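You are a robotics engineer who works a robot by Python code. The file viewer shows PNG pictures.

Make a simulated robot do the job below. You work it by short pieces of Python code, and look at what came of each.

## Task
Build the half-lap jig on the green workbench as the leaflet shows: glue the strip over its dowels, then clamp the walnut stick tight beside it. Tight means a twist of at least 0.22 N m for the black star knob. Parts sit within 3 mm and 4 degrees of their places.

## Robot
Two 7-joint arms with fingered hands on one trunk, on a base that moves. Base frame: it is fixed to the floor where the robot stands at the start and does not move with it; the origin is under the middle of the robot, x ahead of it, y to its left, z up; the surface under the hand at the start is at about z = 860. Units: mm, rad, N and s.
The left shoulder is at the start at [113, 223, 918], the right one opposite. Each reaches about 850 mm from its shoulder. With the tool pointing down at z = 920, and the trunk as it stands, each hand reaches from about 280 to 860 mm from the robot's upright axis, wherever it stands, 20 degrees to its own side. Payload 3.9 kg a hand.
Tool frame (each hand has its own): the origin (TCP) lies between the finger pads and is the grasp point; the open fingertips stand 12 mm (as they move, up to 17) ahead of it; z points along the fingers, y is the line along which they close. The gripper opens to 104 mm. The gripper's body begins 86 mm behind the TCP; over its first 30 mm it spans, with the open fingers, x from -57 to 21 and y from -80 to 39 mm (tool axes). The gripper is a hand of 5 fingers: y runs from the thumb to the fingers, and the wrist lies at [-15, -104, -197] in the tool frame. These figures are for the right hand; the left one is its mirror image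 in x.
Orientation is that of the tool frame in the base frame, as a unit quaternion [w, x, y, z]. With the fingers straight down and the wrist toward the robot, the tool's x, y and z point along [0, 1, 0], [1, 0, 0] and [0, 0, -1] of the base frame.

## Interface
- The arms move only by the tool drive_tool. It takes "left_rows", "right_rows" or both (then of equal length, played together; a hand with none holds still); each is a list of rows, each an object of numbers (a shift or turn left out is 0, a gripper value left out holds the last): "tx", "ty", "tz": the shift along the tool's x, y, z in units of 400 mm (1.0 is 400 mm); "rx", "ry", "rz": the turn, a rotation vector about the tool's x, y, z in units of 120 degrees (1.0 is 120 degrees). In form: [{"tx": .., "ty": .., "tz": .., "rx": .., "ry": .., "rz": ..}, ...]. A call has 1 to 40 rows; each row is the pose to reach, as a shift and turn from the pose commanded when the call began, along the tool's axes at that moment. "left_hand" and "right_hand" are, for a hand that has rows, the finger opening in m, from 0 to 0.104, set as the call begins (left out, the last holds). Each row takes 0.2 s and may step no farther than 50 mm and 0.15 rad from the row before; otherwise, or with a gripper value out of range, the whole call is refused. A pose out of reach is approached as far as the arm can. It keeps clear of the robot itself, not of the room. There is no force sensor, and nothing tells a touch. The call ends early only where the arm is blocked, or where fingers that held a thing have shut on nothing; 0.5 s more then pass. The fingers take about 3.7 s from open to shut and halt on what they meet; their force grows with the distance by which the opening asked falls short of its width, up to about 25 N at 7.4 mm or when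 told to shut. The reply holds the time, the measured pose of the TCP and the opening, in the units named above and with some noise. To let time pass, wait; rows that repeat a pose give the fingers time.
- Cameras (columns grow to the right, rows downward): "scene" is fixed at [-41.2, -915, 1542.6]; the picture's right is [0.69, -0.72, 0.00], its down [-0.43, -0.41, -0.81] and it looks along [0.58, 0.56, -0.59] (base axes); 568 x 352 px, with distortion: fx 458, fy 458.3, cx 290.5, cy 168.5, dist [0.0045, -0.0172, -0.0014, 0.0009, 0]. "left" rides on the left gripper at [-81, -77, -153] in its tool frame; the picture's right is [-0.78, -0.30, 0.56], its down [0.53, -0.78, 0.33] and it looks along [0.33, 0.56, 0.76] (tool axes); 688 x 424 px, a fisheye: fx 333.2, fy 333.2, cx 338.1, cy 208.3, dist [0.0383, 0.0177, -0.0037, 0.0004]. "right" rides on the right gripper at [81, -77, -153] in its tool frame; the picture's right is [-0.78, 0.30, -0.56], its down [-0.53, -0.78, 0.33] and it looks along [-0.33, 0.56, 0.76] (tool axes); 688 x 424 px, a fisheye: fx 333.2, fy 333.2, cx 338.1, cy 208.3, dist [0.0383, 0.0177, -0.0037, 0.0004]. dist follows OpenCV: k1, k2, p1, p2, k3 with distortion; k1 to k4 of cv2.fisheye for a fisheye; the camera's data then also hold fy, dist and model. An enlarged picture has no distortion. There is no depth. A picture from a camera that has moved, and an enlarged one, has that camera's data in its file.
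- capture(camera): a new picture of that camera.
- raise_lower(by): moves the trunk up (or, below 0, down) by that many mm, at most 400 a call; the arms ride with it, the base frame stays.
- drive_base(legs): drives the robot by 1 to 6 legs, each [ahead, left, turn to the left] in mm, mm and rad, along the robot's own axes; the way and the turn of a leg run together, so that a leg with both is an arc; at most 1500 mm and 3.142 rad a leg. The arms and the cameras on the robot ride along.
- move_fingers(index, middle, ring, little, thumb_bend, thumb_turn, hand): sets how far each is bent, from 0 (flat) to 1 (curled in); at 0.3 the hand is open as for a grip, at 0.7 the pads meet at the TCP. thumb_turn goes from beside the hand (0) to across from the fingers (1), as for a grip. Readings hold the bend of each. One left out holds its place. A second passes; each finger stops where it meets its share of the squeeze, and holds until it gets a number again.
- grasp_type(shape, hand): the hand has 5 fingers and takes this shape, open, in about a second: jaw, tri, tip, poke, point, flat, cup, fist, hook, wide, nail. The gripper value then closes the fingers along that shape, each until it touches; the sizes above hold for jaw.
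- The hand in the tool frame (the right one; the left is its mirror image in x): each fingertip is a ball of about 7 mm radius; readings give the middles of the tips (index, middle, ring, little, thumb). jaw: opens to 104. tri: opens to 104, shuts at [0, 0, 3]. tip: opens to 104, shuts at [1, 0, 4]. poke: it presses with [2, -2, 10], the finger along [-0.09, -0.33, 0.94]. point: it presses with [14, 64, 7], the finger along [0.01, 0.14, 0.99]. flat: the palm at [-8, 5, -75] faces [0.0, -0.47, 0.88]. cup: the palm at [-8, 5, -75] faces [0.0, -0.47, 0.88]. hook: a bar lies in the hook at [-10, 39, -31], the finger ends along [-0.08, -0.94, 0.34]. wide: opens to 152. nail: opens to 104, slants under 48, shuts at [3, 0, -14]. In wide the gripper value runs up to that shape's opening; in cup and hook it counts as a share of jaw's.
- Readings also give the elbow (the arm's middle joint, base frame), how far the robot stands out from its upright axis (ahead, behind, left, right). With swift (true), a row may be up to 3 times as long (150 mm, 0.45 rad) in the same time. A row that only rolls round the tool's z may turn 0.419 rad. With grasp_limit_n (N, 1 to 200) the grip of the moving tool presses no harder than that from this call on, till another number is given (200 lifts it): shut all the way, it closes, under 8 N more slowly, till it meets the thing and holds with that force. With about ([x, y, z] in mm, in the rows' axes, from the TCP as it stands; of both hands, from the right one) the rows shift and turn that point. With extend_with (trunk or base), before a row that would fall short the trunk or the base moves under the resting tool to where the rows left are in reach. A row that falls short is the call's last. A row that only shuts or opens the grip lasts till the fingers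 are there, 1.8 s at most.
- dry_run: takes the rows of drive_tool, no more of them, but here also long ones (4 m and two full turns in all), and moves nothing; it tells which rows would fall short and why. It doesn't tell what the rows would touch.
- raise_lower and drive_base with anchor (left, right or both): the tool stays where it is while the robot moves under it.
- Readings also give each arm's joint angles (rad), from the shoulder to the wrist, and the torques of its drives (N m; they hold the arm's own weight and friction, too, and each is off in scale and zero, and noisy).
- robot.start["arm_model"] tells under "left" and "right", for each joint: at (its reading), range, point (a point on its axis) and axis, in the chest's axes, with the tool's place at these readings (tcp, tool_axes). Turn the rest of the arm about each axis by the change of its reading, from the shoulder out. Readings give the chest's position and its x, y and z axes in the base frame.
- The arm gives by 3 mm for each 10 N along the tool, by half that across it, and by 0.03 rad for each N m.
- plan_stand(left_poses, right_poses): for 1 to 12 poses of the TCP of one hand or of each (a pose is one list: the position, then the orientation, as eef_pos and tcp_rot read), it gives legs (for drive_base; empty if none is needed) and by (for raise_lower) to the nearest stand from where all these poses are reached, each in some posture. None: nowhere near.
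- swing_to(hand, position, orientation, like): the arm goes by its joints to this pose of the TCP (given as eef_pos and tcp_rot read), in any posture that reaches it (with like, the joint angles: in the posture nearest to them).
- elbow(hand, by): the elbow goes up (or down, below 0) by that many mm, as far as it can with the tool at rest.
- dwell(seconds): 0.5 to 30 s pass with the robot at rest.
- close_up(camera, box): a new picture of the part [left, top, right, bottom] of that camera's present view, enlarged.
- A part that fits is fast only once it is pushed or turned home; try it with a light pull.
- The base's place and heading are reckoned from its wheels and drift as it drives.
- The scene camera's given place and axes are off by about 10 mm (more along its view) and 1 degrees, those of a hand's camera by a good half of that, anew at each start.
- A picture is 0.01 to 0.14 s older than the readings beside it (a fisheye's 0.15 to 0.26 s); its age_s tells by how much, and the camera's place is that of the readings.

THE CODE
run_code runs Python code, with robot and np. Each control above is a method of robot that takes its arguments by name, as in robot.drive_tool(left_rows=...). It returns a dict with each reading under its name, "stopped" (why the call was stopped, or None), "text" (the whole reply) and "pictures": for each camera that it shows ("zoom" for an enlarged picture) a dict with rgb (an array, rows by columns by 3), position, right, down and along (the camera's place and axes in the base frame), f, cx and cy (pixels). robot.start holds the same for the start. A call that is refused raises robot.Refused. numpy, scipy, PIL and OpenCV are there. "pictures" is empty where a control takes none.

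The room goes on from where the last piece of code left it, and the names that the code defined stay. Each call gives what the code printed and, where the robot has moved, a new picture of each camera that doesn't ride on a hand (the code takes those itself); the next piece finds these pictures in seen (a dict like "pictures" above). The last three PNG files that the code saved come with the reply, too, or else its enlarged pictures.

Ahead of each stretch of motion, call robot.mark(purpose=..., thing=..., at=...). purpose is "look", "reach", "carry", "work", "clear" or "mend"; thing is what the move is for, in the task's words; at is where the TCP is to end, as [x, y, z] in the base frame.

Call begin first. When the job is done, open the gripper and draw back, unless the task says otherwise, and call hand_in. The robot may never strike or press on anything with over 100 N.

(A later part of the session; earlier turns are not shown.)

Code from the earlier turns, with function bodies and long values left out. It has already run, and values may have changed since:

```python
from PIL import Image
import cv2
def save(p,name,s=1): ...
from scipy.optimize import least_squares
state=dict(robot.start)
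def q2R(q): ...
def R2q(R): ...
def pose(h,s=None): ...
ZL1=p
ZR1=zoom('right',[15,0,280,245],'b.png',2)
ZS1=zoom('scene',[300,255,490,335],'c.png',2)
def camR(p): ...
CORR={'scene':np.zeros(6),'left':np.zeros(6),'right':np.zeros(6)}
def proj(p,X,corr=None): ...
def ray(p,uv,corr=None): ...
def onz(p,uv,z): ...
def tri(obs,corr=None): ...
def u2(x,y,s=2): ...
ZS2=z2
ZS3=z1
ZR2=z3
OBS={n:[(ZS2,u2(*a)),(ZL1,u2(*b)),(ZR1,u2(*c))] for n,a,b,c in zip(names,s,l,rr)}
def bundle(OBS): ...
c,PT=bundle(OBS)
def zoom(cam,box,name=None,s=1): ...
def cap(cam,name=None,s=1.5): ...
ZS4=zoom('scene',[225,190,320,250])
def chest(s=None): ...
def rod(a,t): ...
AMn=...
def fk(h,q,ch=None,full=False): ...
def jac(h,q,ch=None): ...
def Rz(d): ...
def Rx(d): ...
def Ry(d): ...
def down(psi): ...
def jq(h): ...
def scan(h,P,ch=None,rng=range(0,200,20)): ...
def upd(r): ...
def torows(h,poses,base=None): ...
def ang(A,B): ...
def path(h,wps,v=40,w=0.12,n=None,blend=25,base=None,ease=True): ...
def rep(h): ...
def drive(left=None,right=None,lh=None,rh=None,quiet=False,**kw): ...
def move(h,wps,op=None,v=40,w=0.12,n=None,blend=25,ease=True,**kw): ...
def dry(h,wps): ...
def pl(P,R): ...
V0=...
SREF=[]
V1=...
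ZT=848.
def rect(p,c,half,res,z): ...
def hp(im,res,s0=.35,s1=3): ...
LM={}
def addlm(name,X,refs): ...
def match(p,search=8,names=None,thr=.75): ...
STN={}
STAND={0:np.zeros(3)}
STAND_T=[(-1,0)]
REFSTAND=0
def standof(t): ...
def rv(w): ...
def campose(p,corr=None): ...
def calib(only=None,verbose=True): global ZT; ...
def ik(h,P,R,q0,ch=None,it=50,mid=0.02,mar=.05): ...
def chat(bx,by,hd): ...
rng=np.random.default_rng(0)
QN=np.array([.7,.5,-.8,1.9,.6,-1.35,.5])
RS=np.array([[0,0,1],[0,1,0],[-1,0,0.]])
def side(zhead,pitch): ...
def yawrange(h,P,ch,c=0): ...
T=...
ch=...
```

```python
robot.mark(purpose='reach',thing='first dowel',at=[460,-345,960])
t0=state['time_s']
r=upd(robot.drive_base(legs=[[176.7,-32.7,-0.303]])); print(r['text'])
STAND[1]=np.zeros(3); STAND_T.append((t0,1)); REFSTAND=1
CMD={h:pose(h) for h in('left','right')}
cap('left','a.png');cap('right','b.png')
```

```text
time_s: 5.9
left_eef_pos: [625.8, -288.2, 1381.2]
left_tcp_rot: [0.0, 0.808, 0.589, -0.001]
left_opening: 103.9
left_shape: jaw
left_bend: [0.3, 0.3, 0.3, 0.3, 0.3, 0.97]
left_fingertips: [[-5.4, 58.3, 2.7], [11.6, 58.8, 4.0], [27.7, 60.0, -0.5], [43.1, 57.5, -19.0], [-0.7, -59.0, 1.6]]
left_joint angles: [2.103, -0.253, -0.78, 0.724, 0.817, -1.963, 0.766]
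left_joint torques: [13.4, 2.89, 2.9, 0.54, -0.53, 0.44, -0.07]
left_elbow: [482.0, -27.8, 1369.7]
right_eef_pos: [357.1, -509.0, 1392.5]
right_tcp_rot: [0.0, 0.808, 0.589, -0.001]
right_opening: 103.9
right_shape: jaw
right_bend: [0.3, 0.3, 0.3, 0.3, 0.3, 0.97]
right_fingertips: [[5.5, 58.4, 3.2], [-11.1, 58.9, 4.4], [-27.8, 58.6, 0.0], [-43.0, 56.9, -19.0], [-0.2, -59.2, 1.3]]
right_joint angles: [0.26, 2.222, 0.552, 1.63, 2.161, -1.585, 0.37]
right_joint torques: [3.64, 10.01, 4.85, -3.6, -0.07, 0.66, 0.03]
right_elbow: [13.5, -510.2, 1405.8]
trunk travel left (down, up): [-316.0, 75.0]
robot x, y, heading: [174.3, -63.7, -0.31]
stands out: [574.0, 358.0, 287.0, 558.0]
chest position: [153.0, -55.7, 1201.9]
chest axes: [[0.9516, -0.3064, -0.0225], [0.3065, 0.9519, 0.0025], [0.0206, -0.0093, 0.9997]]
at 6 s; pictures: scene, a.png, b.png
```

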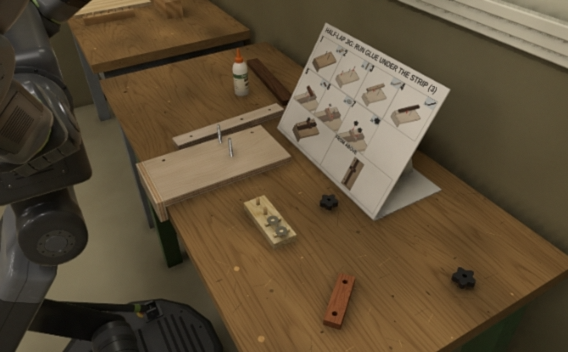

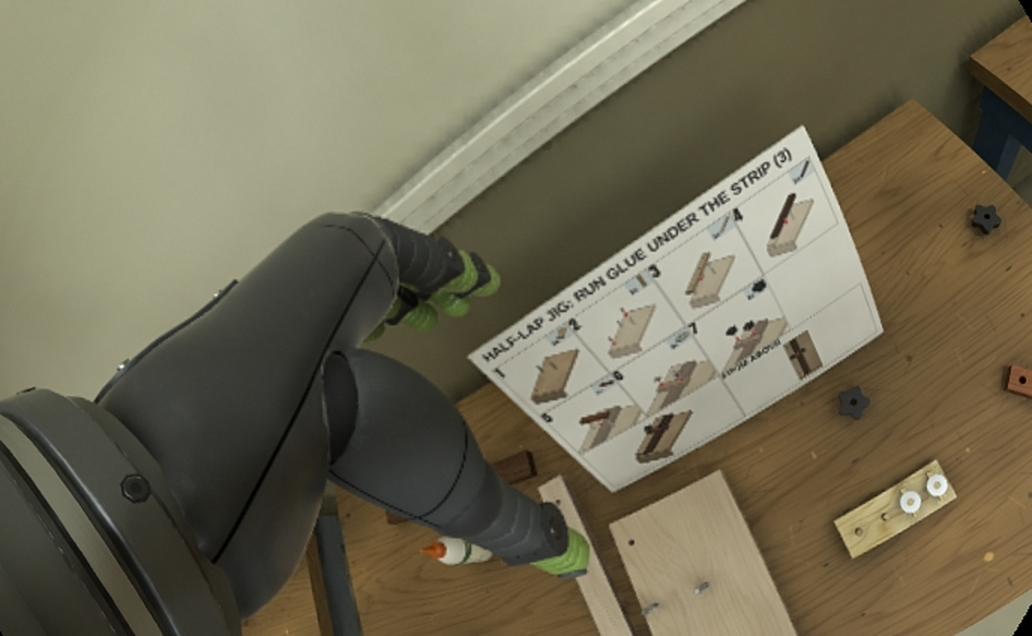

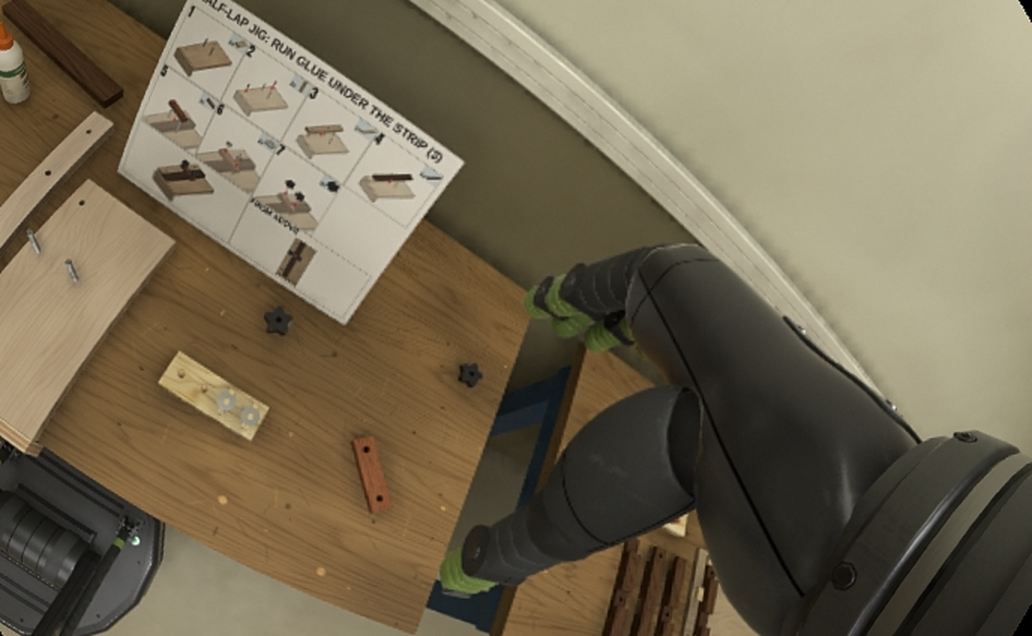

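```python
def tiles(cam,sz=130,maxn=9):
    p=cap(cam); p['poses']={h:pose(h) for h in('left','right')}
    X=np.array([l['X'] for l in LM.values() if not l.get('off')]); C,R=campose(p); X=X[(X-C)@R[:,2]>0.3*np.linalg.norm(X-C,axis=1)]
    uv=proj(p,X); uv=uv[(uv[:,0]>5)&(uv[:,0]<683)&(uv[:,1]>5)&(uv[:,1]<419)]
    u=uv[:,0] if cam=='right' else 688-uv[:,0]
    uv=uv[~((u>400)&(uv[:,1]>170))]
    out=[]; B=[(x,y) for x in np.linspace(0,688-sz,20) for y in np.linspace(0,424-sz,12)]
    while len(uv) and len(out)<maxn:
        ins=[(uv[:,0]>x+5)&(uv[:,0]<x+sz-5)&(uv[:,1]>y+5)&(uv[:,1]<y+sz-5) for x,y in B]; i=int(np.argmax([k.sum() for k in ins]))
        if not ins[i].any(): break
        x,y=B[i]; out.append(zoom(cam,[x,y,x+sz,y+sz])); uv=uv[~ins[i]]
    return out
def zat(cam,X,name=None,s=1.5,sz=None):
    p=cap(cam); p['poses']={h:pose(h) for h in('left','right')}; uv=proj(p,np.array(X,float)); H,W=p['rgb'].shape[:2]
    w,h=((sz or 95),(sz or 95)*352/568) if cam=='scene' else ((sz or 110),)*2
    x=np.clip(uv[0]-w/2,0,W-w);y=np.clip(uv[1]-h/2,0,H-h)
    return zoom(cam,[x,y,x+w,y+h],name,s)
def register(cams=('left','right'),search=5,full=False):
    V=[p for c in cams for p in tiles(c)]; print([match(p,search) for p in V])
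    calib(None if full else [(c,state['time_s']) for c in cams]); return V
V2=register(search=14,full=True)
for p in V0+V1+V2: match(p,4)
calib()
for n in OBS: PT[n],e=tri(OBS[n])
for n,a,b in [('D1',(394,92),(527,347)),('D2',(482,204),(707,543)),('W1',(571,347),(848,739)),('W2',(671,474),(1024,931))]:
    OBS[n]=[(ZS4,u2(*a)),(ZR2,u2(*b))]; PT[n],e=tri(OBS[n]); print(n,PT[n],e)
def blank(): Image.new('RGB',(8,8)).save('a.png')
zat('left',PT['D2'],'a.png')
for psi in(0,20,40,60):
    for n in('D1','H1','H2'):
        q,e=ik('right',PT[n]+[0,0,10],down(psi),QN,None,90); print(psi,n,q,round(e,1),fk('right',q,None,True)[2][3].round())
```

```text
[8, 18, 5, 12, 9, 0, 2, 0, 1, 10, 18, 7, 10, 5, 11, 6, 4]
ZT 856.9513938749828 {'scene': array([ 2.038,  0.517, 19.141, -0.018,  0.005,  0.029]), 'left': array([ 1.69 ,  0.742, -1.327,  0.001,  0.005,  0.003]), 'right': array([ 1.182, -1.85 , -2.392,  0.012, -0.01 ,  0.002])} {0: array([ 0.704,  1.704, -0.01 ]), 1: array([0., 0., 0.])}
{'H1': array([420.24, -58.52, 874.65]), 'H2': array([ 648.637, -132.965,  874.798]), 'T1': array([530.962, -24.671, 874.908]), 'T2': array([676.394, -62.109, 875.097]), 'T3': array([763.57 , -85.043, 875.12 ]), 'W1': array([ 437.1  , -414.404,  886.   ]), 'W2': array([ 425.896, -448.639,  886.   ])}
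('right', 3.6) 84 med 0.08 bad 0 [0.12 0.14 0.06] [-1.  -0.  -0.3]
('left', 5.9) 55 med 0.08 bad 2 [-0.17 -0.03 -1.1 ] [ 2.   1.1 -1. ]
('right', 5.9) 71 med 0.08 bad 0 [ 0.16  0.03 -0.12] [0.1 0.3 0.6]
('left', 0.0) 19 med 0.08 bad 0 [ 0.26 -0.55 -0.02] [ 0.4 -0.9  0.5]
('right', 0.0) 47 med 0.10 bad 1 [-0.25 -0.21  0.08] [ 1.9 -0.5  0.2]
('left', 3.6) 38 med 0.11 bad 0 [-0.13  0.63  1.11] [-2.1 -0.6  0.2]
ZT 856.8956044004667 {'scene': array([ 1.999,  0.554, 19.176, -0.018,  0.005,  0.029]), 'left': array([ 1.726,  0.748, -1.272,  0.001,  0.005,  0.003]), 'right': array([ 1.169, -1.863, -2.337,  0.012, -0.01 ,  0.002])} {0: array([ 0.675,  1.737, -0.01 ]), 1: array([0., 0., 0.])}
{'H1': array([420.217, -58.504, 874.599]), 'H2': array([ 648.611, -132.953,  874.738]), 'T1': array([530.916, -24.694, 874.88 ]), 'T2': array([676.371, -62.095, 875.035]), 'T3': array([763.546, -85.033, 875.057]), 'W1': array([ 437.028, -414.426,  886.   ]), 'W2': array([ 427.684, -446.787,  883.363])}
('right', 3.6) 84 med 0.08 bad 0 [0.12 0.14 0.06] [-1.1 -0.1 -0.3]
('left', 5.9) 59 med 0.08 bad 1 [-0.17 -0.03 -1.1 ] [ 2.   1.2 -1. ]
('right', 5.9) 77 med 0.08 bad 3 [ 0.16  0.02 -0.12] [0.1 0.4 0.6]
('left', 0.0) 19 med 0.07 bad 0 [ 0.26 -0.55 -0.01] [ 0.4 -0.9  0.5]
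('right', 0.0) 48 med 0.09 bad 1 [-0.25 -0.2   0.08] [ 1.8 -0.5  0.2]
('left', 3.6) 38 med 0.11 bad 0 [-0.13  0.62  1.11] [-2.1 -0.7  0.2]
D1 [ 459.383 -348.688  892.716] [0.06, 0.06]
D2 [ 448.633 -381.94   892.473] [0.06, 0.06]
W1 [ 438.503 -413.239  884.571] [0.08, 0.08]
W2 [ 427.341 -447.523  884.512] [0.18, 0.18]
0 D1 [ 0.413  0.938 -0.652  2.393  0.611 -1.391  0.726] 0.0 [ 131. -551. 1019.]
0 H1 [ 0.225 -0.037 -1.204  2.261 -0.347 -1.935  0.726] 0.0 [ 201. -271.  883.]
0 H2 [ 0.825  0.072 -1.032  1.647  0.287 -1.517  0.793] 0.0 [ 351. -358.  981.]
20 D1 [ 0.438  1.03  -0.637  2.313  0.902 -1.172  0.327] 0.0 [ 120. -566. 1044.]
20 H1 [ 0.545  0.155 -1.316  2.312  0.121 -1.788  0.815] 0.0 [ 271. -359.  921.]
20 H2 [ 0.858  0.15  -1.022  1.637  0.533 -1.343  0.457] 0.0 [ 349. -385.  990.]
40 D1 [ 0.524  1.062 -0.683  2.198  1.23  -1.095 -0.143] 0.0 [ 127. -573. 1059.]
40 H1 [ 0.605  0.247 -1.257  2.306  0.391 -1.581  0.538] 0.0 [ 277. -392.  936.]
40 H2 [ 0.917  0.194 -1.03   1.558  0.833 -1.222  0.06 ] 0.0 [ 355. -402. 1006.]
60 D1 [ 0.629  1.026 -0.741  2.066  1.503 -1.18  -0.594] 0.0 [ 148. -573. 1061.]
60 H1 [ 0.679  0.302 -1.218  2.245  0.694 -1.423  0.207] 0.0 [ 288. -415.  953.]
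60 H2 [ 0.989  0.191 -1.051  1.418  1.146 -1.198 -0.389] 0.0 [ 368. -405. 1025.]
at 6 s; pictures: a.png
```

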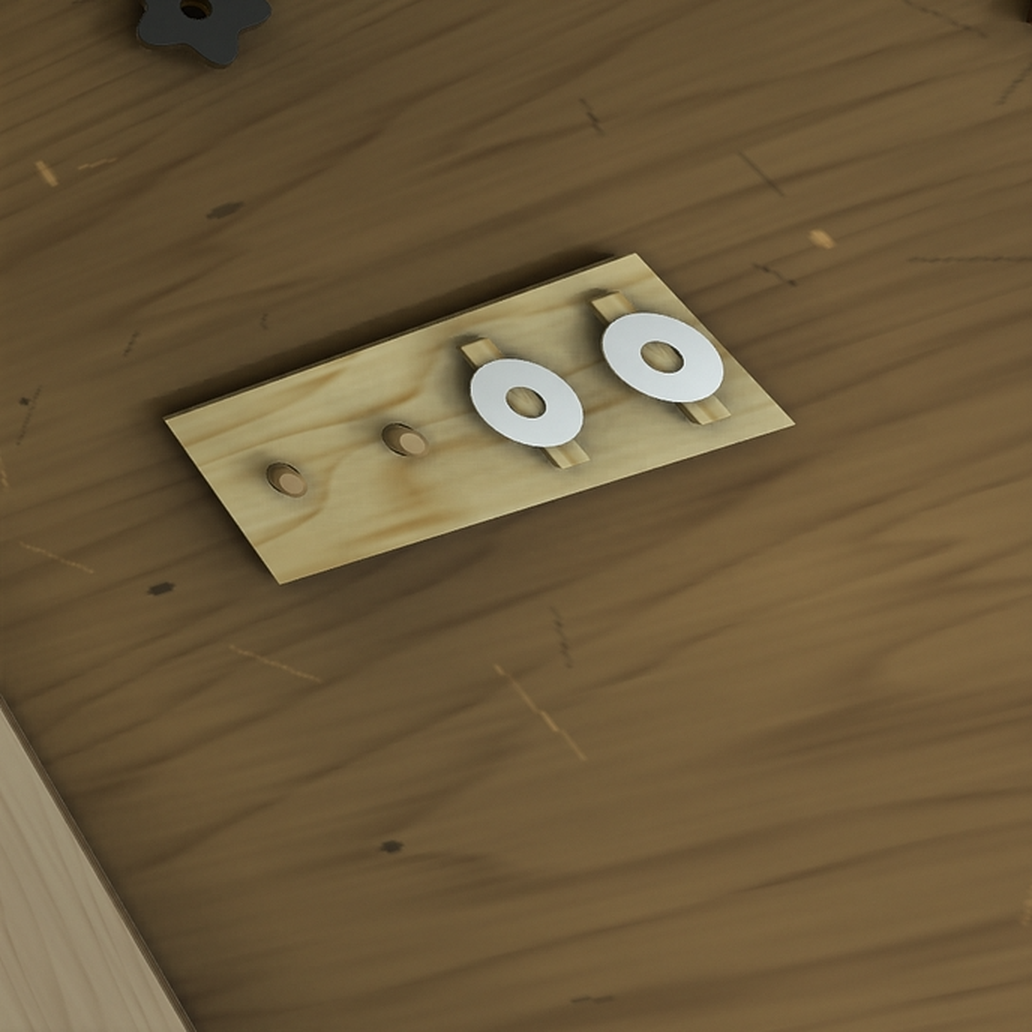

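```python
robot.mark(purpose='reach',thing='first dowel',at=[459,-349,891])
r=upd(robot.grasp_type(shape='tri',hand='right')); print(state['right_fingertips'],state['right_bend'],state['right_opening'])
P=np.array([455,-355,1000.]); q,e=ik('right',P,down(10),[.5,1.0,-.65,2.35,.75,-1.28,.5],None,60); print(q,e)
r=upd(robot.swing_to(hand='right',position=P.tolist(),orientation=R2q(down(10)),like=q.tolist())); CMD['right']=(P,down(10)); print(r['stopped']); rep('right'); rep('left'); print(state['right_elbow'],state['chest position'])
cap('right','a.png')
```

```text
[[9.7, 58.4, 2.6], [-8.9, 59.3, 3.8], [-24.7, -6.8, -51.8], [-36.7, -9.8, -56.4], [-0.2, -59.2, 1.3]] [0.31, 0.3, 0.93, 0.92, 0.3, 0.97] 102.5
[ 0.704  1.048 -0.575  2.429  1.052 -1.452  0.596] 0.007912522283280383
None
right at [ 454.8 -355.9  999. ] err [-0.2 -0.9 -1. ] rot [ 0.002 -0.001  0.002] open 102.5 q [ 0.712  1.047 -0.576  2.438  1.054 -1.461  0.606] t 9.6
left at [ 626.  -287.6 1379.9] err [ 0.2  0.6 -1.3] rot [ 0.002  0.001 -0.   ] open 103.9 q [ 2.107 -0.257 -0.78   0.717  0.817 -1.963  0.766] t 9.6
[153.2, -580.5, 1080.4] [153.8, -55.6, 1201.4]
at 10 s; pictures: scene, a.png
```

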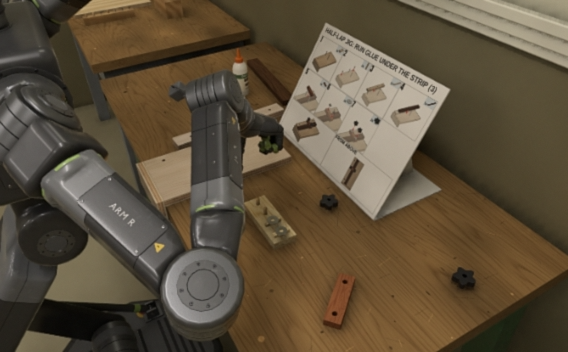

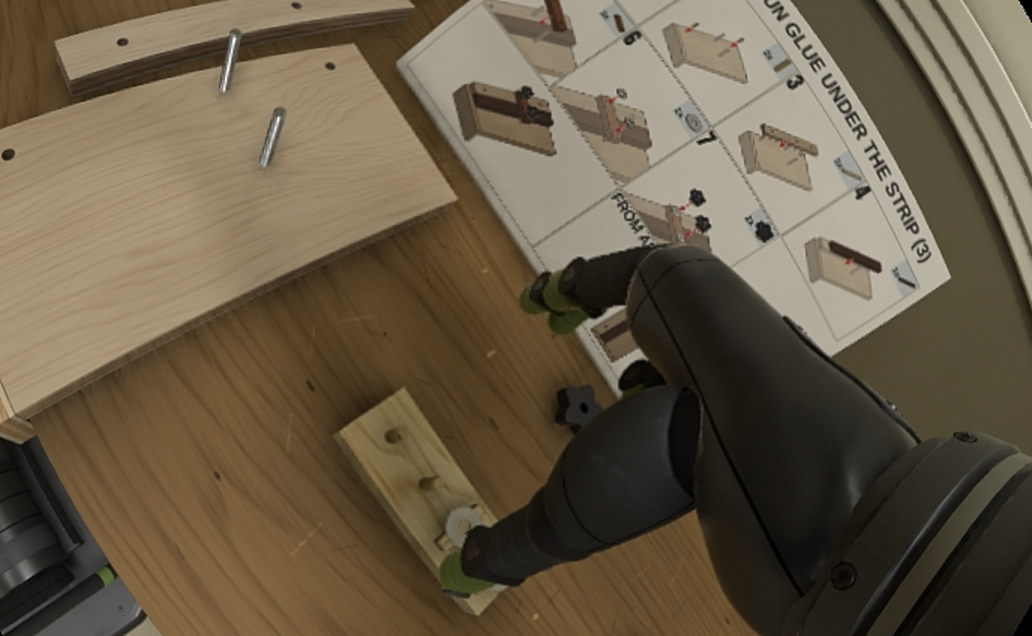

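```python
for n in('W1','W2'): LM.pop(n)
V3=register(('right',),full=True)
for n in OBS: PT[n],e=tri(OBS[n])
print(PT['D1'])
LP=((590,170,985),down(-50))
pa=path('left',[LP],v=45); print(len(pa)); dry('left',pa)
```

```text
[4, 5, 0, 8, 0, 2]
ZT 855.0832096876534 {'scene': array([ 0.614,  0.068, 20.497, -0.018,  0.007,  0.031]), 'left': array([-0.394,  0.559,  1.087,  0.002,  0.006,  0.005]), 'right': array([-0.559, -4.165, -2.241,  0.011, -0.01 ,  0.004])} {0: array([ 1.681,  1.723, -0.01 ]), 1: array([0., 0., 0.])}
{'H1': array([423.532, -56.005, 872.823]), 'H2': array([ 652.199, -131.25 ,  872.963]), 'T1': array([534.561, -22.426, 873.101]), 'T2': array([680.217, -60.316, 873.259]), 'T3': array([767.508, -83.548, 873.283])}
('right', 3.6) 84 med 0.08 bad 0 [0.13 0.12 0.05] [-1.4 -0.3 -0.5]
('left', 5.9) 59 med 0.08 bad 1 [-0.13 -0.05 -0.94] [ 1.9  1.1 -1.2]
('right', 5.9) 77 med 0.08 bad 3 [ 0.22 -0.01 -0.15] [-0.3  0.2  0.2]
('left', 0.0) 19 med 0.08 bad 0 [ 0.26 -0.54 -0.33] [ 0.5 -0.8  0.5]
('right', 0.0) 47 med 0.10 bad 1 [-0.23 -0.21 -0.44] [ 1.5 -0.7  0. ]
('left', 3.6) 38 med 0.11 bad 0 [-0.16  0.63  1.27] [-2.1 -0.7  0.2]
('right', 9.6) 19 med 0.09 bad 1 [-0.09  0.05  0.56] [0.7 1.  0.5]
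[ 461.976 -346.915  890.975]
17
every row is in reach
left fingertips at the last pose, as now bent (base frame): [[623.0, 124.0, 983.0], [637.0, 134.0, 982.0], [650.0, 144.0, 986.0], [660.0, 156.0, 1005.0], [552.0, 218.0, 984.0]]
at 10 s; pictures: scene, 133_zoom.png, 134_zoom.png, 135_zoom.png
```

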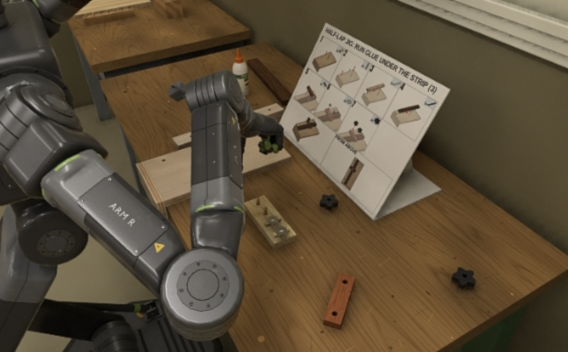

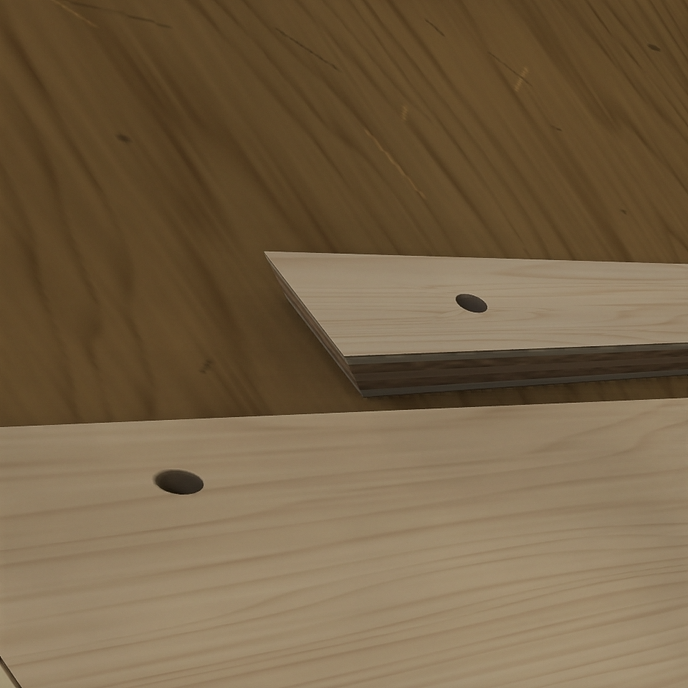

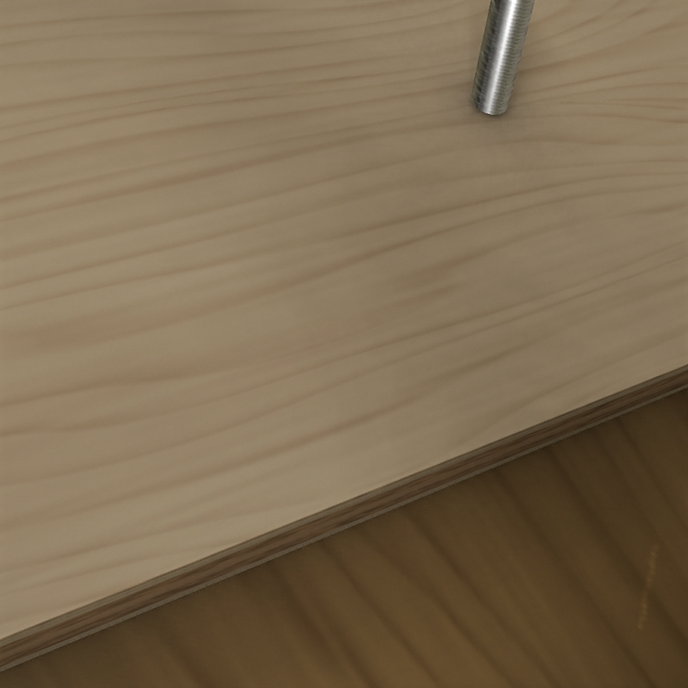

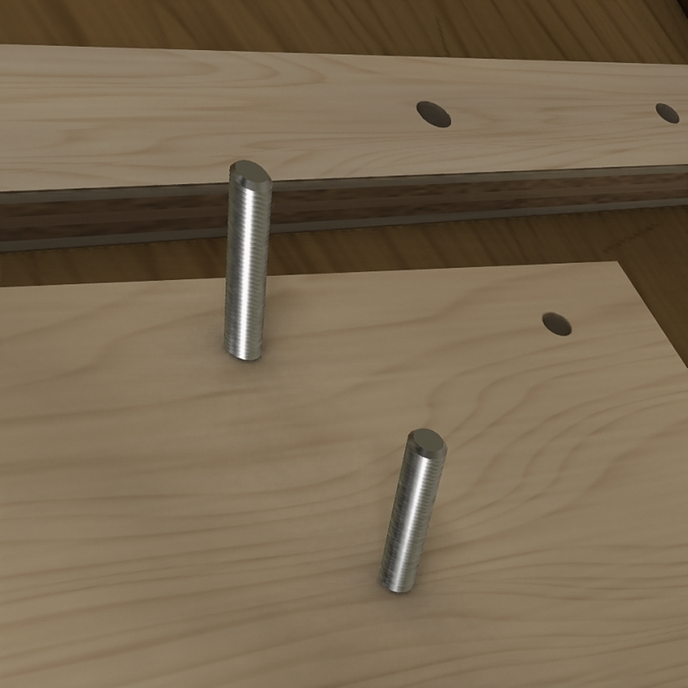

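```python
pb=path('right',[(PT['D1']+[0,0,22],down(10))],n=len(pa))
drive(left=pa,right=pb,rh=24,lh=80)
print(state['right_fingertips'],state['right_elbow'],state['left_elbow'],state['chest position'])
V4=register(full=True)
for n in OBS: PT[n],e=tri(OBS[n])
print(PT['D1'],PT['D2'])
cap('left','a.png'); zr=zat('right',PT['D1']+[0,0,8],'b.png'); zs=zat('scene',PT['D1']+[0,0,8],'c.png',2)
```

```text
left at [591.2 174.4 986.2] err [1.2 4.4 1.2] rot [ 0.004 -0.001 -0.   ] open 78.9 q [ 1.269  1.78  -1.358  2.286  1.588 -0.805 -0.065] t 14.3
right at [ 461.1 -347.5  912.4] err [-0.9 -0.6 -0.6] rot [ 0.  0. -0.] open 24.8 q [ 0.492  1.019 -0.689  2.367  0.777 -1.265  0.576] t 14.3
[[8.5, 19.6, 3.6], [-8.4, 19.7, 3.4], [-24.8, -6.8, -54.6], [-36.1, -8.1, -62.2], [0.2, -20.3, 2.9]] [132.4, -566.8, 1044.7] [316.6, 472.0, 1220.2] [153.8, -52.0, 1200.3]
[2, 3, 2, 2, 5, 2, 3, 3, 1, 2, 3, 0, 3, 1]
ZT 855.8055852096778 {'scene': array([ 0.283, -1.414, 22.894, -0.018,  0.005,  0.029]), 'left': array([-1.716,  3.11 ,  1.492,  0.002,  0.005,  0.003]), 'right': array([-2.562, -4.921, -3.362,  0.012, -0.01 ,  0.003])} {0: array([ 1.968,  1.184, -0.009]), 1: array([0., 0., 0.])}
{'H1': array([422.555, -53.816, 873.505]), 'H2': array([ 651.083, -128.395,  873.668]), 'T1': array([533.336, -20.015, 873.797]), 'T2': array([678.907, -57.456, 873.939]), 'T3': array([766.157, -80.414, 873.949])}
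('left', 5.9) 59 med 0.08 bad 1 [-0.18  0.01 -0.82] [ 1.9  1.9 -0.4]
('right', 5.9) 77 med 0.08 bad 3 [ 0.28 -0.05 -0.34] [-0.3  0.1  1. ]
('left', 0.0) 19 med 0.07 bad 0 [ 0.27 -0.55  0.08] [-0.  -0.3  0.6]
('right', 0.0) 47 med 0.09 bad 1 [-0.25 -0.19 -0.31] [ 1.5 -0.9  0.1]
('left', 3.6) 38 med 0.11 bad 0 [-0.15  0.61  1.39] [-2.5 -0.1  0.3]
('right', 9.6) 19 med 0.10 bad 1 [0.64 0.26 0.82] [0.8 0.5 1.3]
('right', 14.3) 9 med 0.04 bad 1 [-0.79 -0.22 -0.01] [-0.2  0.8 -1.6]
('left', 14.3) 23 med 0.08 bad 0 [ 0.05 -0.02 -0.66] [-0.8 -2.2 -1. ]
[ 461.68  -344.247  891.649] [ 450.914 -377.523  891.407]
at 14 s; pictures: scene, a.png, b.png, c.png
```

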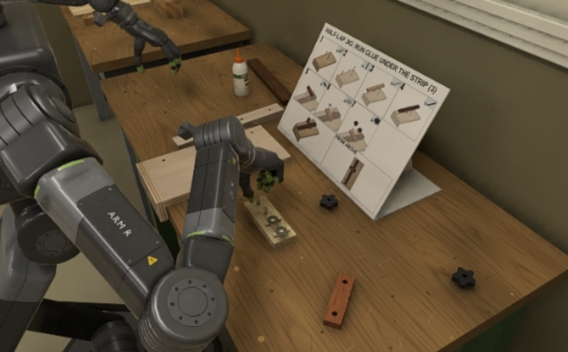

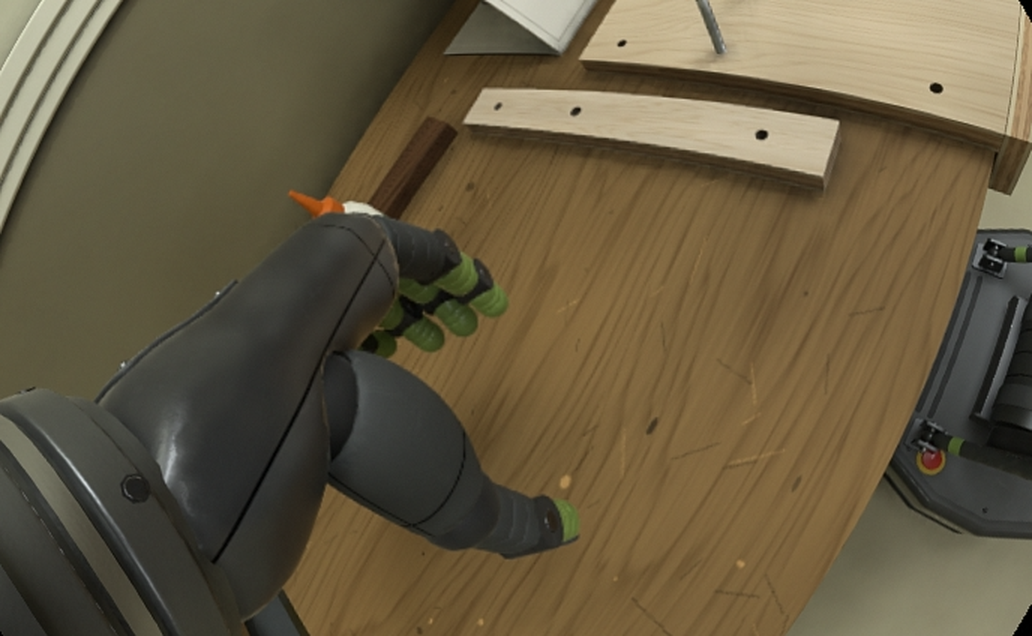

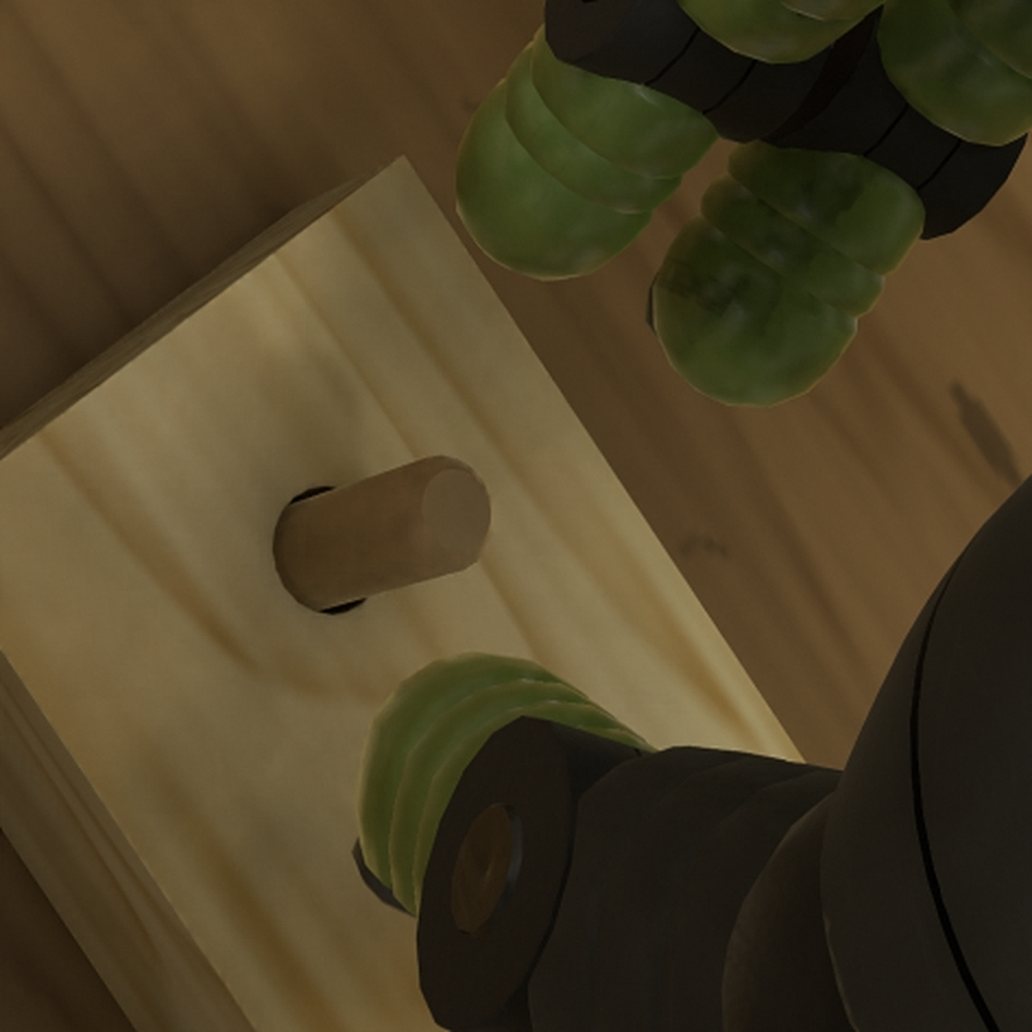

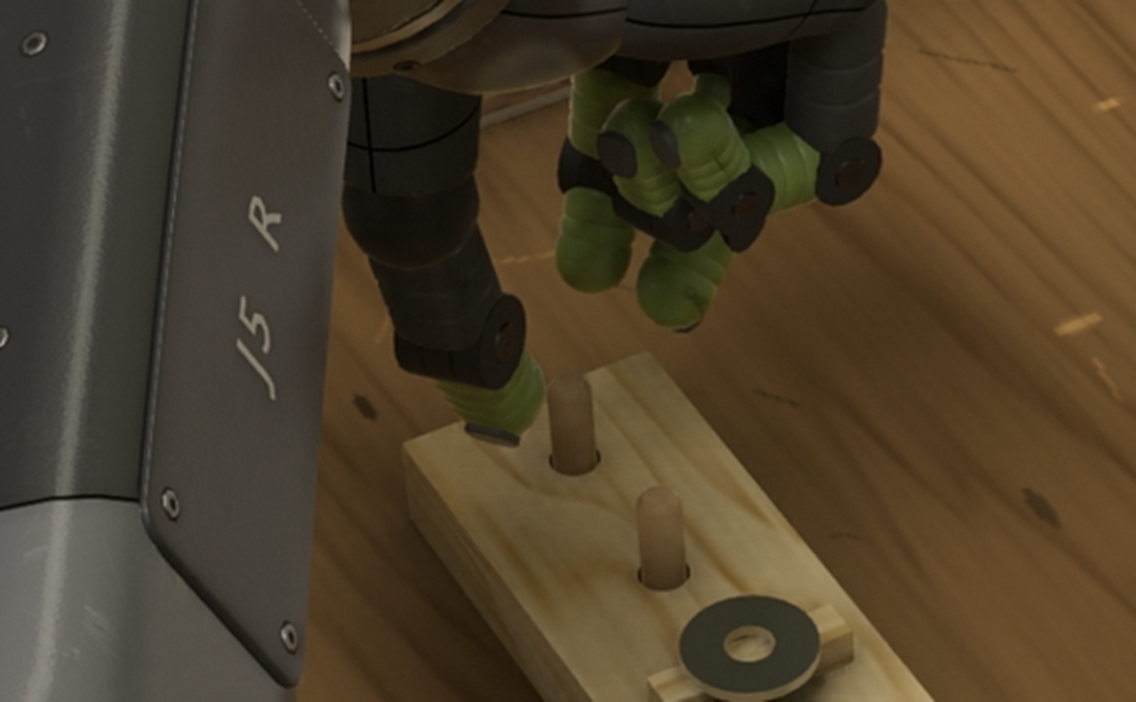

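```python
EX=[]
def tpose(h,p=None):
    T,R=p['poses'][h] if p else pose(h); s=STN.get((h,p['t'] if p else state['time_s']),np.zeros(6))
    return T+s[:3],rv(s[3:])@R
def calib(only=None,verbose=True):
    global ZT
    ob={}
    for n,l in LM.items():
        for p,uv in l['obs'][1:]:
            k=(p['cam'],p['t'])
            if only is None or k in only: ob.setdefault(k,[]).append((n,p,uv))
    ks=list(ob); ns=list(LM); fz=[n for n in ns if n[0]!='t']; st=[s for s in STAND if s!=REFSTAND]
    if not ks: return
    D=np.array([[(LM[n]['uv'][0]-LM[n]['ref']['cx'])/LM[n]['ref']['f'],(LM[n]['uv'][1]-LM[n]['ref']['cy'])/LM[n]['ref']['f'],1] for n in ns])
    idx={k:np.array([ns.index(o[0]) for o in ob[k]]) for k in ks}; iz=[ns.index(n) for n in fz]
    dd={k:np.array([[(uv[0]-p['cx'])/p['f'],(uv[1]-p['cy'])/p['f'],1] for n,p,uv in ob[k]]) for k in ks}
    for k in ks: dd[k]/=np.linalg.norm(dd[k],axis=1)[:,None]
    sg=np.array([8,8,15,.015,.015,.015]+[4,4,6,.008,.008,.008]*2)
    g0=np.r_[CORR['scene'],CORR['left'],CORR['right'],ZT,[LM[n]['X'][2] for n in fz],np.ravel([STAND[s] for s in st])]
    def f(x,ret=False):
        g=g0 if only else x[6*len(ks):]
        for i,k in enumerate(ks): STN[k]=x[6*i:6*i+6]
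        CORR.update(scene=g[:6],left=g[6:12],right=g[12:18]); z=np.full(len(ns),g[18]); z[iz]=g[19:19+len(fz)]
        r=[g[:18]/sg,(z[iz]-g0[19:19+len(fz)])/20]
        for i,s in enumerate(st): STAND[s]=g[19+len(fz)+3*i:][:3]; r.append(STAND[s]/[20,20,.03])
        C,R=campose(SREF[0]); d=D@R.T; X=C+d*((z-C[2])/d[:,2])[:,None]; E={'ex':[]}
        for k in ks:
            C,R=campose(ob[k][0][1]); e=np.cross(X[idx[k]]-C,dd[k]@R.T); en=np.linalg.norm(e,axis=1); E[k]=en
            u=en/.15; r.append((e/.15*np.sqrt(np.log1p(u*u/4)*4/(u*u+1e-12))[:,None]).ravel()); r.append(STN[k]/[.4,.4,.4,.002,.002,.002])
        if not only:
            for p,uv,h,xt in EX:
                T,R=tpose(h,p); C,d=ray(p,uv); e=np.cross(T+R@xt-C,d); r.append(e/.35); E['ex'].append(np.linalg.norm(e))
        return (X,E,g[18]) if ret else np.concatenate(r)
    x0=np.concatenate([STN.get(k,np.zeros(6)) for k in ks]+([] if only else [g0]))
    o=least_squares(f,x0,x_scale='jac',max_nfev=150); X,E,ZT=f(o.x,True)
    for n,x in zip(ns,X): LM[n]['X']=x
    if not only:
        for n in OBS: PT[n],e=tri(OBS[n])
    if verbose:
        if not only: print('ZT',ZT,CORR,STAND,np.array(E['ex'])); print({n:LM[n]['X'] for n in fz})
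        for k in ks[-5:]: print(k,len(E[k]),'med %.2f'%np.median(E[k]),'bad',(E[k]>.6).sum(),STN[k][:3].round(2),(STN[k][3:]*1000).round(1))
def circ(c,r,n=(0,0,1),k=48):
    n=np.array(n,float)/np.linalg.norm(n); a=np.cross(n,[1,0,0] if abs(n[0])<.9 else [0,1,0]); a/=np.linalg.norm(a); b=np.cross(n,a); t=np.linspace(0,2*np.pi,k)[:,None]
    return np.array(c)+r*(np.cos(t)*a+np.sin(t)*b)
def over(p,name,lines=(),balls=(),pts=(),s=None,gain=1.3):
    s=s or (2 if p['cam']=='scene' else 1.5)
    im=np.clip(cv2.resize(np.asarray(p['rgb']).astype(np.float32),None,fx=s,fy=s,interpolation=cv2.INTER_CUBIC)*gain,0,255).astype(np.uint8); C,R=campose(p)
    for L in list(lines)+[circ(c,r,c-C) for c,r in balls]:
        uv=(proj(p,np.array(L,float))+.5)*s-.5; cv2.polylines(im,[np.round(uv*16).astype(np.int32)],False,(255,40,40),1,cv2.LINE_AA,4)
    for X in pts:
        uv=(proj(p,np.array(X,float))+.5)*s-.5; cv2.drawMarker(im,(int(round(uv[0])),int(round(uv[1]))),(0,255,255),cv2.MARKER_CROSS,14,1)
    if name: Image.fromarray(im).save(name)
    return im
def tips(h,i=(0,1,4)):
    T,R=tpose(h); return [(T+R@np.array(state[h+'_fingertips'][k]),7) for k in i]
ft=np.array(state['right_fingertips'])
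EX+=[(zr,u2(549,188,1.5),'right',ft[0]),(zr,u2(748,312,1.5),'right',ft[1]),(zs,u2(592,255),'right',ft[0]),(zs,u2(674,289),'right',ft[1])]
calib(); print(PT['D1'],tri([(zr,u2(454,510,1.5)),(zs,u2(569,384))]))
over(zr,'a.png',balls=tips('right'),pts=[PT['D1']]);over(zs,'b.png',balls=tips('right'),pts=[PT['D1'],PT['D2']])
zl=zat('left',tips('left')[1][0]);over(zl,'c.png',balls=tips('left',(0,1,2)))
```

```text
ZT 859.8324483267631 {'scene': array([ 1.123, -3.7  , 18.425, -0.018,  0.005,  0.029]), 'left': array([-2.774,  0.972, -2.564,  0.002,  0.005,  0.004]), 'right': array([ 0.907, -4.709, -6.676,  0.011, -0.01 ,  0.003])} {0: array([ 1.333,  0.932, -0.008]), 1: array([0., 0., 0.])} [0.748 0.215 0.574 0.563]
{'H1': array([421.451, -55.198, 877.536]), 'H2': array([ 650.16, -129.74,  877.71]), 'T1': array([532.286, -21.337, 877.838]), 'T2': array([677.97 , -58.743, 877.983]), 'T3': array([765.29 , -81.677, 877.993])}
('right', 0.0) 47 med 0.09 bad 1 [-0.09 -0.17 -0.36] [ 1.4 -1.  -0.4]
('left', 3.6) 38 med 0.11 bad 0 [-0.27  0.59  1.5 ] [-2.5  0.  -0.2]
('right', 9.6) 19 med 0.09 bad 1 [0.34 0.56 0.69] [0.8 0.6 1.8]
('right', 14.3) 9 med 0.04 bad 1 [-1.06  0.07 -0.07] [ 0.4  1.6 -1.3]
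('left', 14.3) 23 med 0.08 bad 0 [ 0.35 -0.31 -0.81] [-0.8 -2.3 -0.5]
[ 460.723 -345.819  895.701] (array([ 460.901, -345.626,  895.632]), [0.07, 0.07])
at 14 s; pictures: a.png, b.png, c.png
```

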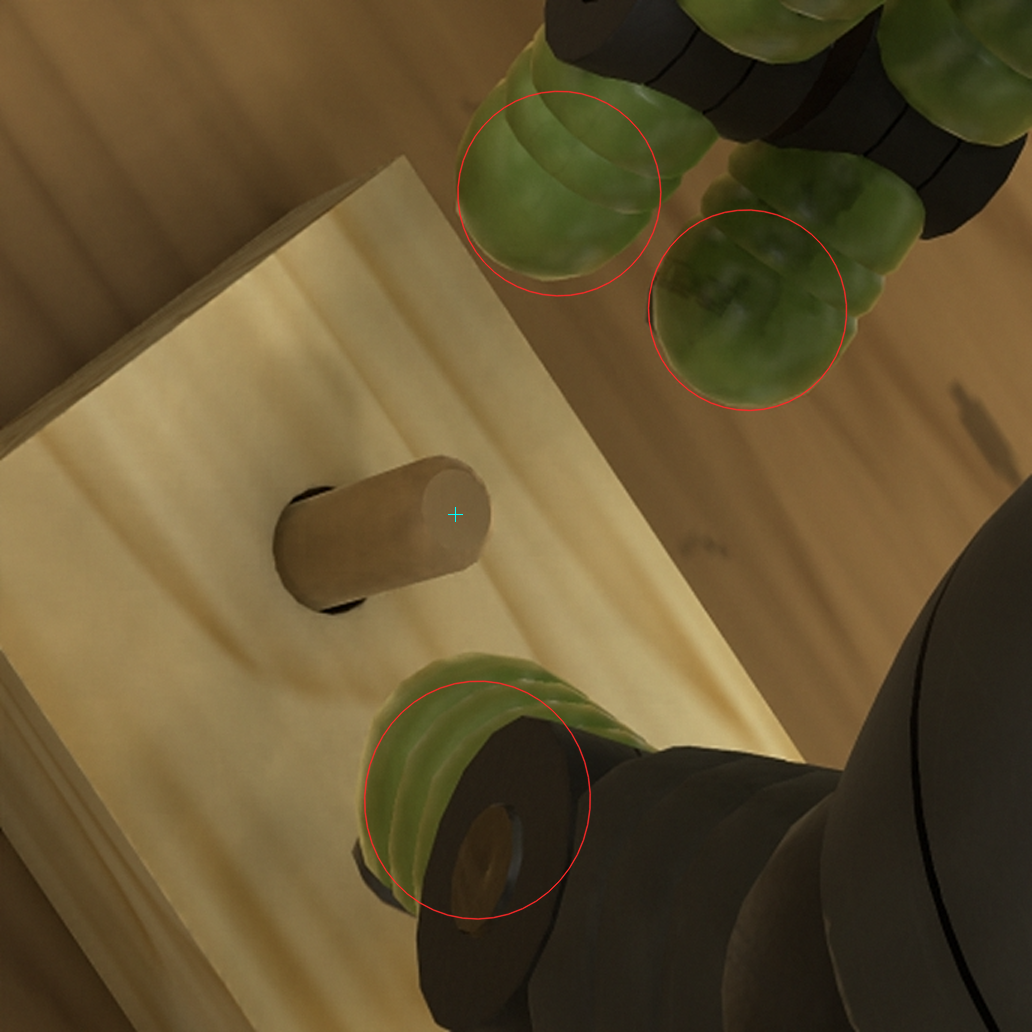

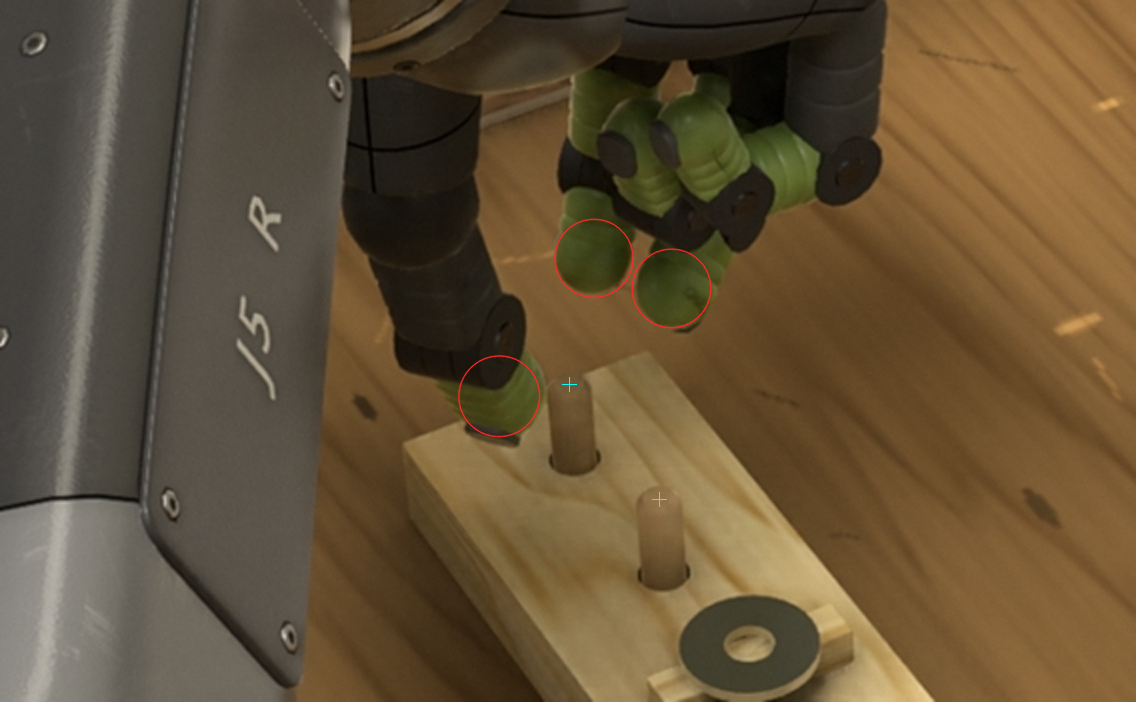

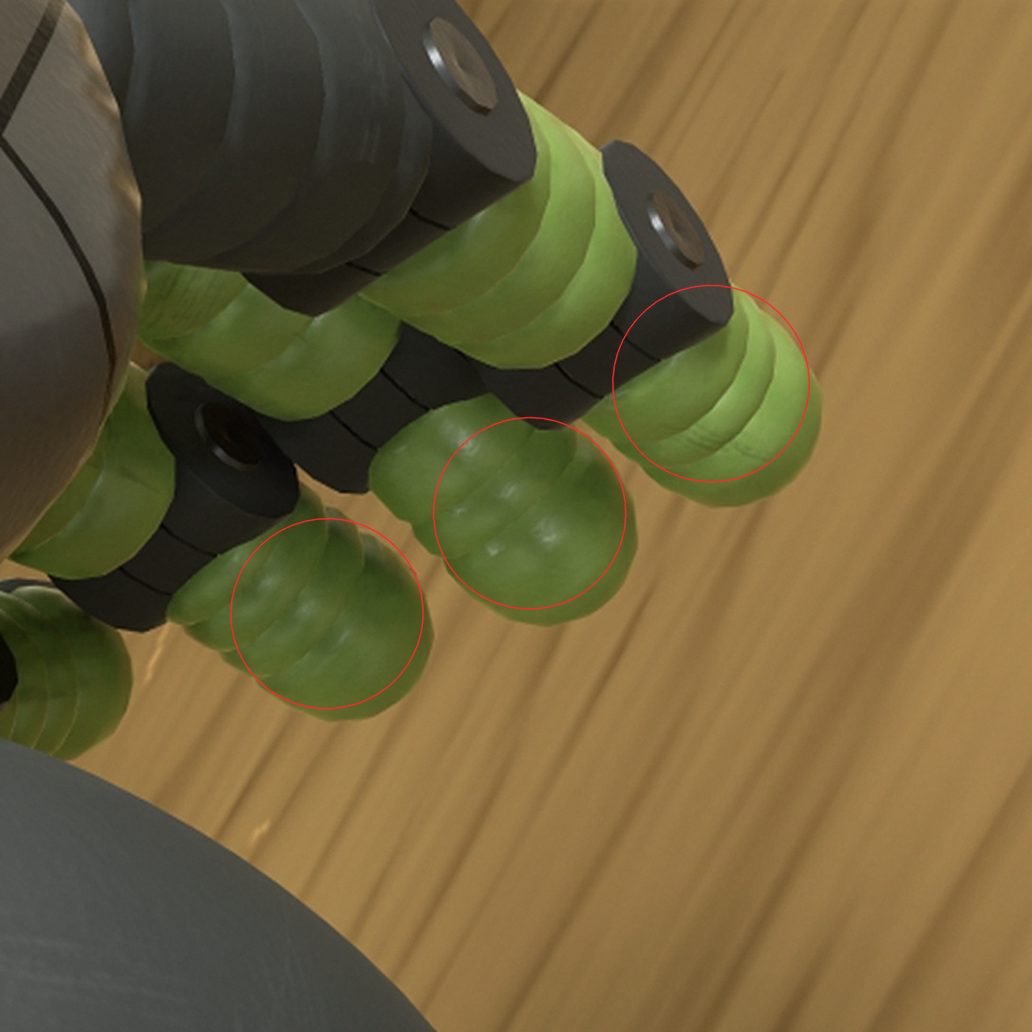

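```python
ft=np.array(state['left_fingertips'])
EX+=[(zl,u2(725,410,1.5),'left',ft[0]),(zl,u2(542,530,1.5),'left',ft[1]),(zl,u2(339,626,1.5),'left',ft[2])]
calib()
def comp(h,P,R=None):
    T,Rt=tpose(h); return (np.array(P,float)-(T-CMD[h][0]), CMD[h][1] if R is None else R)
def grip(h,op,lim=None,n=1):
    kw={} if lim is None else dict(grasp_limit_n=lim)
    r=drive(**{h:[CMD[h]]*n,h[0]+'h':op},**kw); print(state[h+'_fingertips']); return r
tg=comp('right',PT['D1']+[0,0,-2.1]-2.0*down(10)[:,1]); print(tg[0],CMD['right'][0])
move('right',[tg],v=8)
grip('right',0,15)
register(('right',))
zr=zat('right',PT['D1']+[0,0,-5]); zs=zat('scene',PT['D1'])
over(zr,'a.png',balls=tips('right'),pts=[PT['D1']]);over(zs,'b.png',balls=tips('right'),pts=[PT['D1'],PT['D2']]);
```

```text
ZT 860.3951784503568 {'scene': array([ 0.338, -4.106, 17.813, -0.018,  0.006,  0.03 ]), 'left': array([-3.587,  0.073, -2.751,  0.003,  0.005,  0.005]), 'right': array([ 1.077, -5.03 , -7.067,  0.01 , -0.01 ,  0.004])} {0: array([ 1.091,  0.678, -0.008]), 1: array([0., 0., 0.])} [0.587 0.382 0.776 0.516 0.866 0.232 0.207]
{'H1': array([421.983, -55.242, 878.085]), 'H2': array([ 650.635, -130.114,  878.27 ]), 'T1': array([532.877, -21.541, 878.401]), 'T2': array([678.54 , -59.147, 878.549]), 'T3': array([765.846, -82.204, 878.56 ])}
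('right', 0.0) 47 med 0.09 bad 1 [ 0.08 -0.06 -0.23] [ 1.5 -1.3 -0.7]
('left', 3.6) 38 med 0.11 bad 0 [-0.41  0.5   1.31] [-2.7  0.3 -0.5]
('right', 9.6) 19 med 0.09 bad 1 [0.51 0.39 0.81] [0.9 0.3 1.9]
('right', 14.3) 9 med 0.03 bad 1 [-0.85 -0.04  0.16] [-0.1  2.  -1.3]
('left', 14.3) 23 med 0.07 bad 0 [ 0.55  0.14 -1.05] [-0.5 -2.4 -0.2]
[ 460.608 -345.71   894.591] [ 461.976 -346.915  912.975]
right at [ 459.7 -346.2  894.2] err [-0.9 -0.5 -0.4] rot [ 0.  0. -0.] open 24.8 q [ 0.445  1.012 -0.71   2.351  0.719 -1.223  0.574] t 15.4
right at [ 459.2 -346.3  894.2] err [-1.4 -0.6 -0.4] rot [ 0.  0. -0.] open 0.2 q [ 0.447  1.012 -0.71   2.351  0.721 -1.223  0.574] t 17.3
[[8.0, 0.6, 3.0], [-8.3, 2.2, 2.7], [-24.9, -7.0, -60.9], [-35.8, -7.8, -65.8], [-0.3, -4.0, 1.1]]
[2, 1, 3, 0, 0]
('right', 17.3) 6 med 0.06 bad 0 [ 0.35  0.49 -0.31] [ 0.2 -0.9 -0.7]
at 17 s; pictures: scene, a.png, b.png
```

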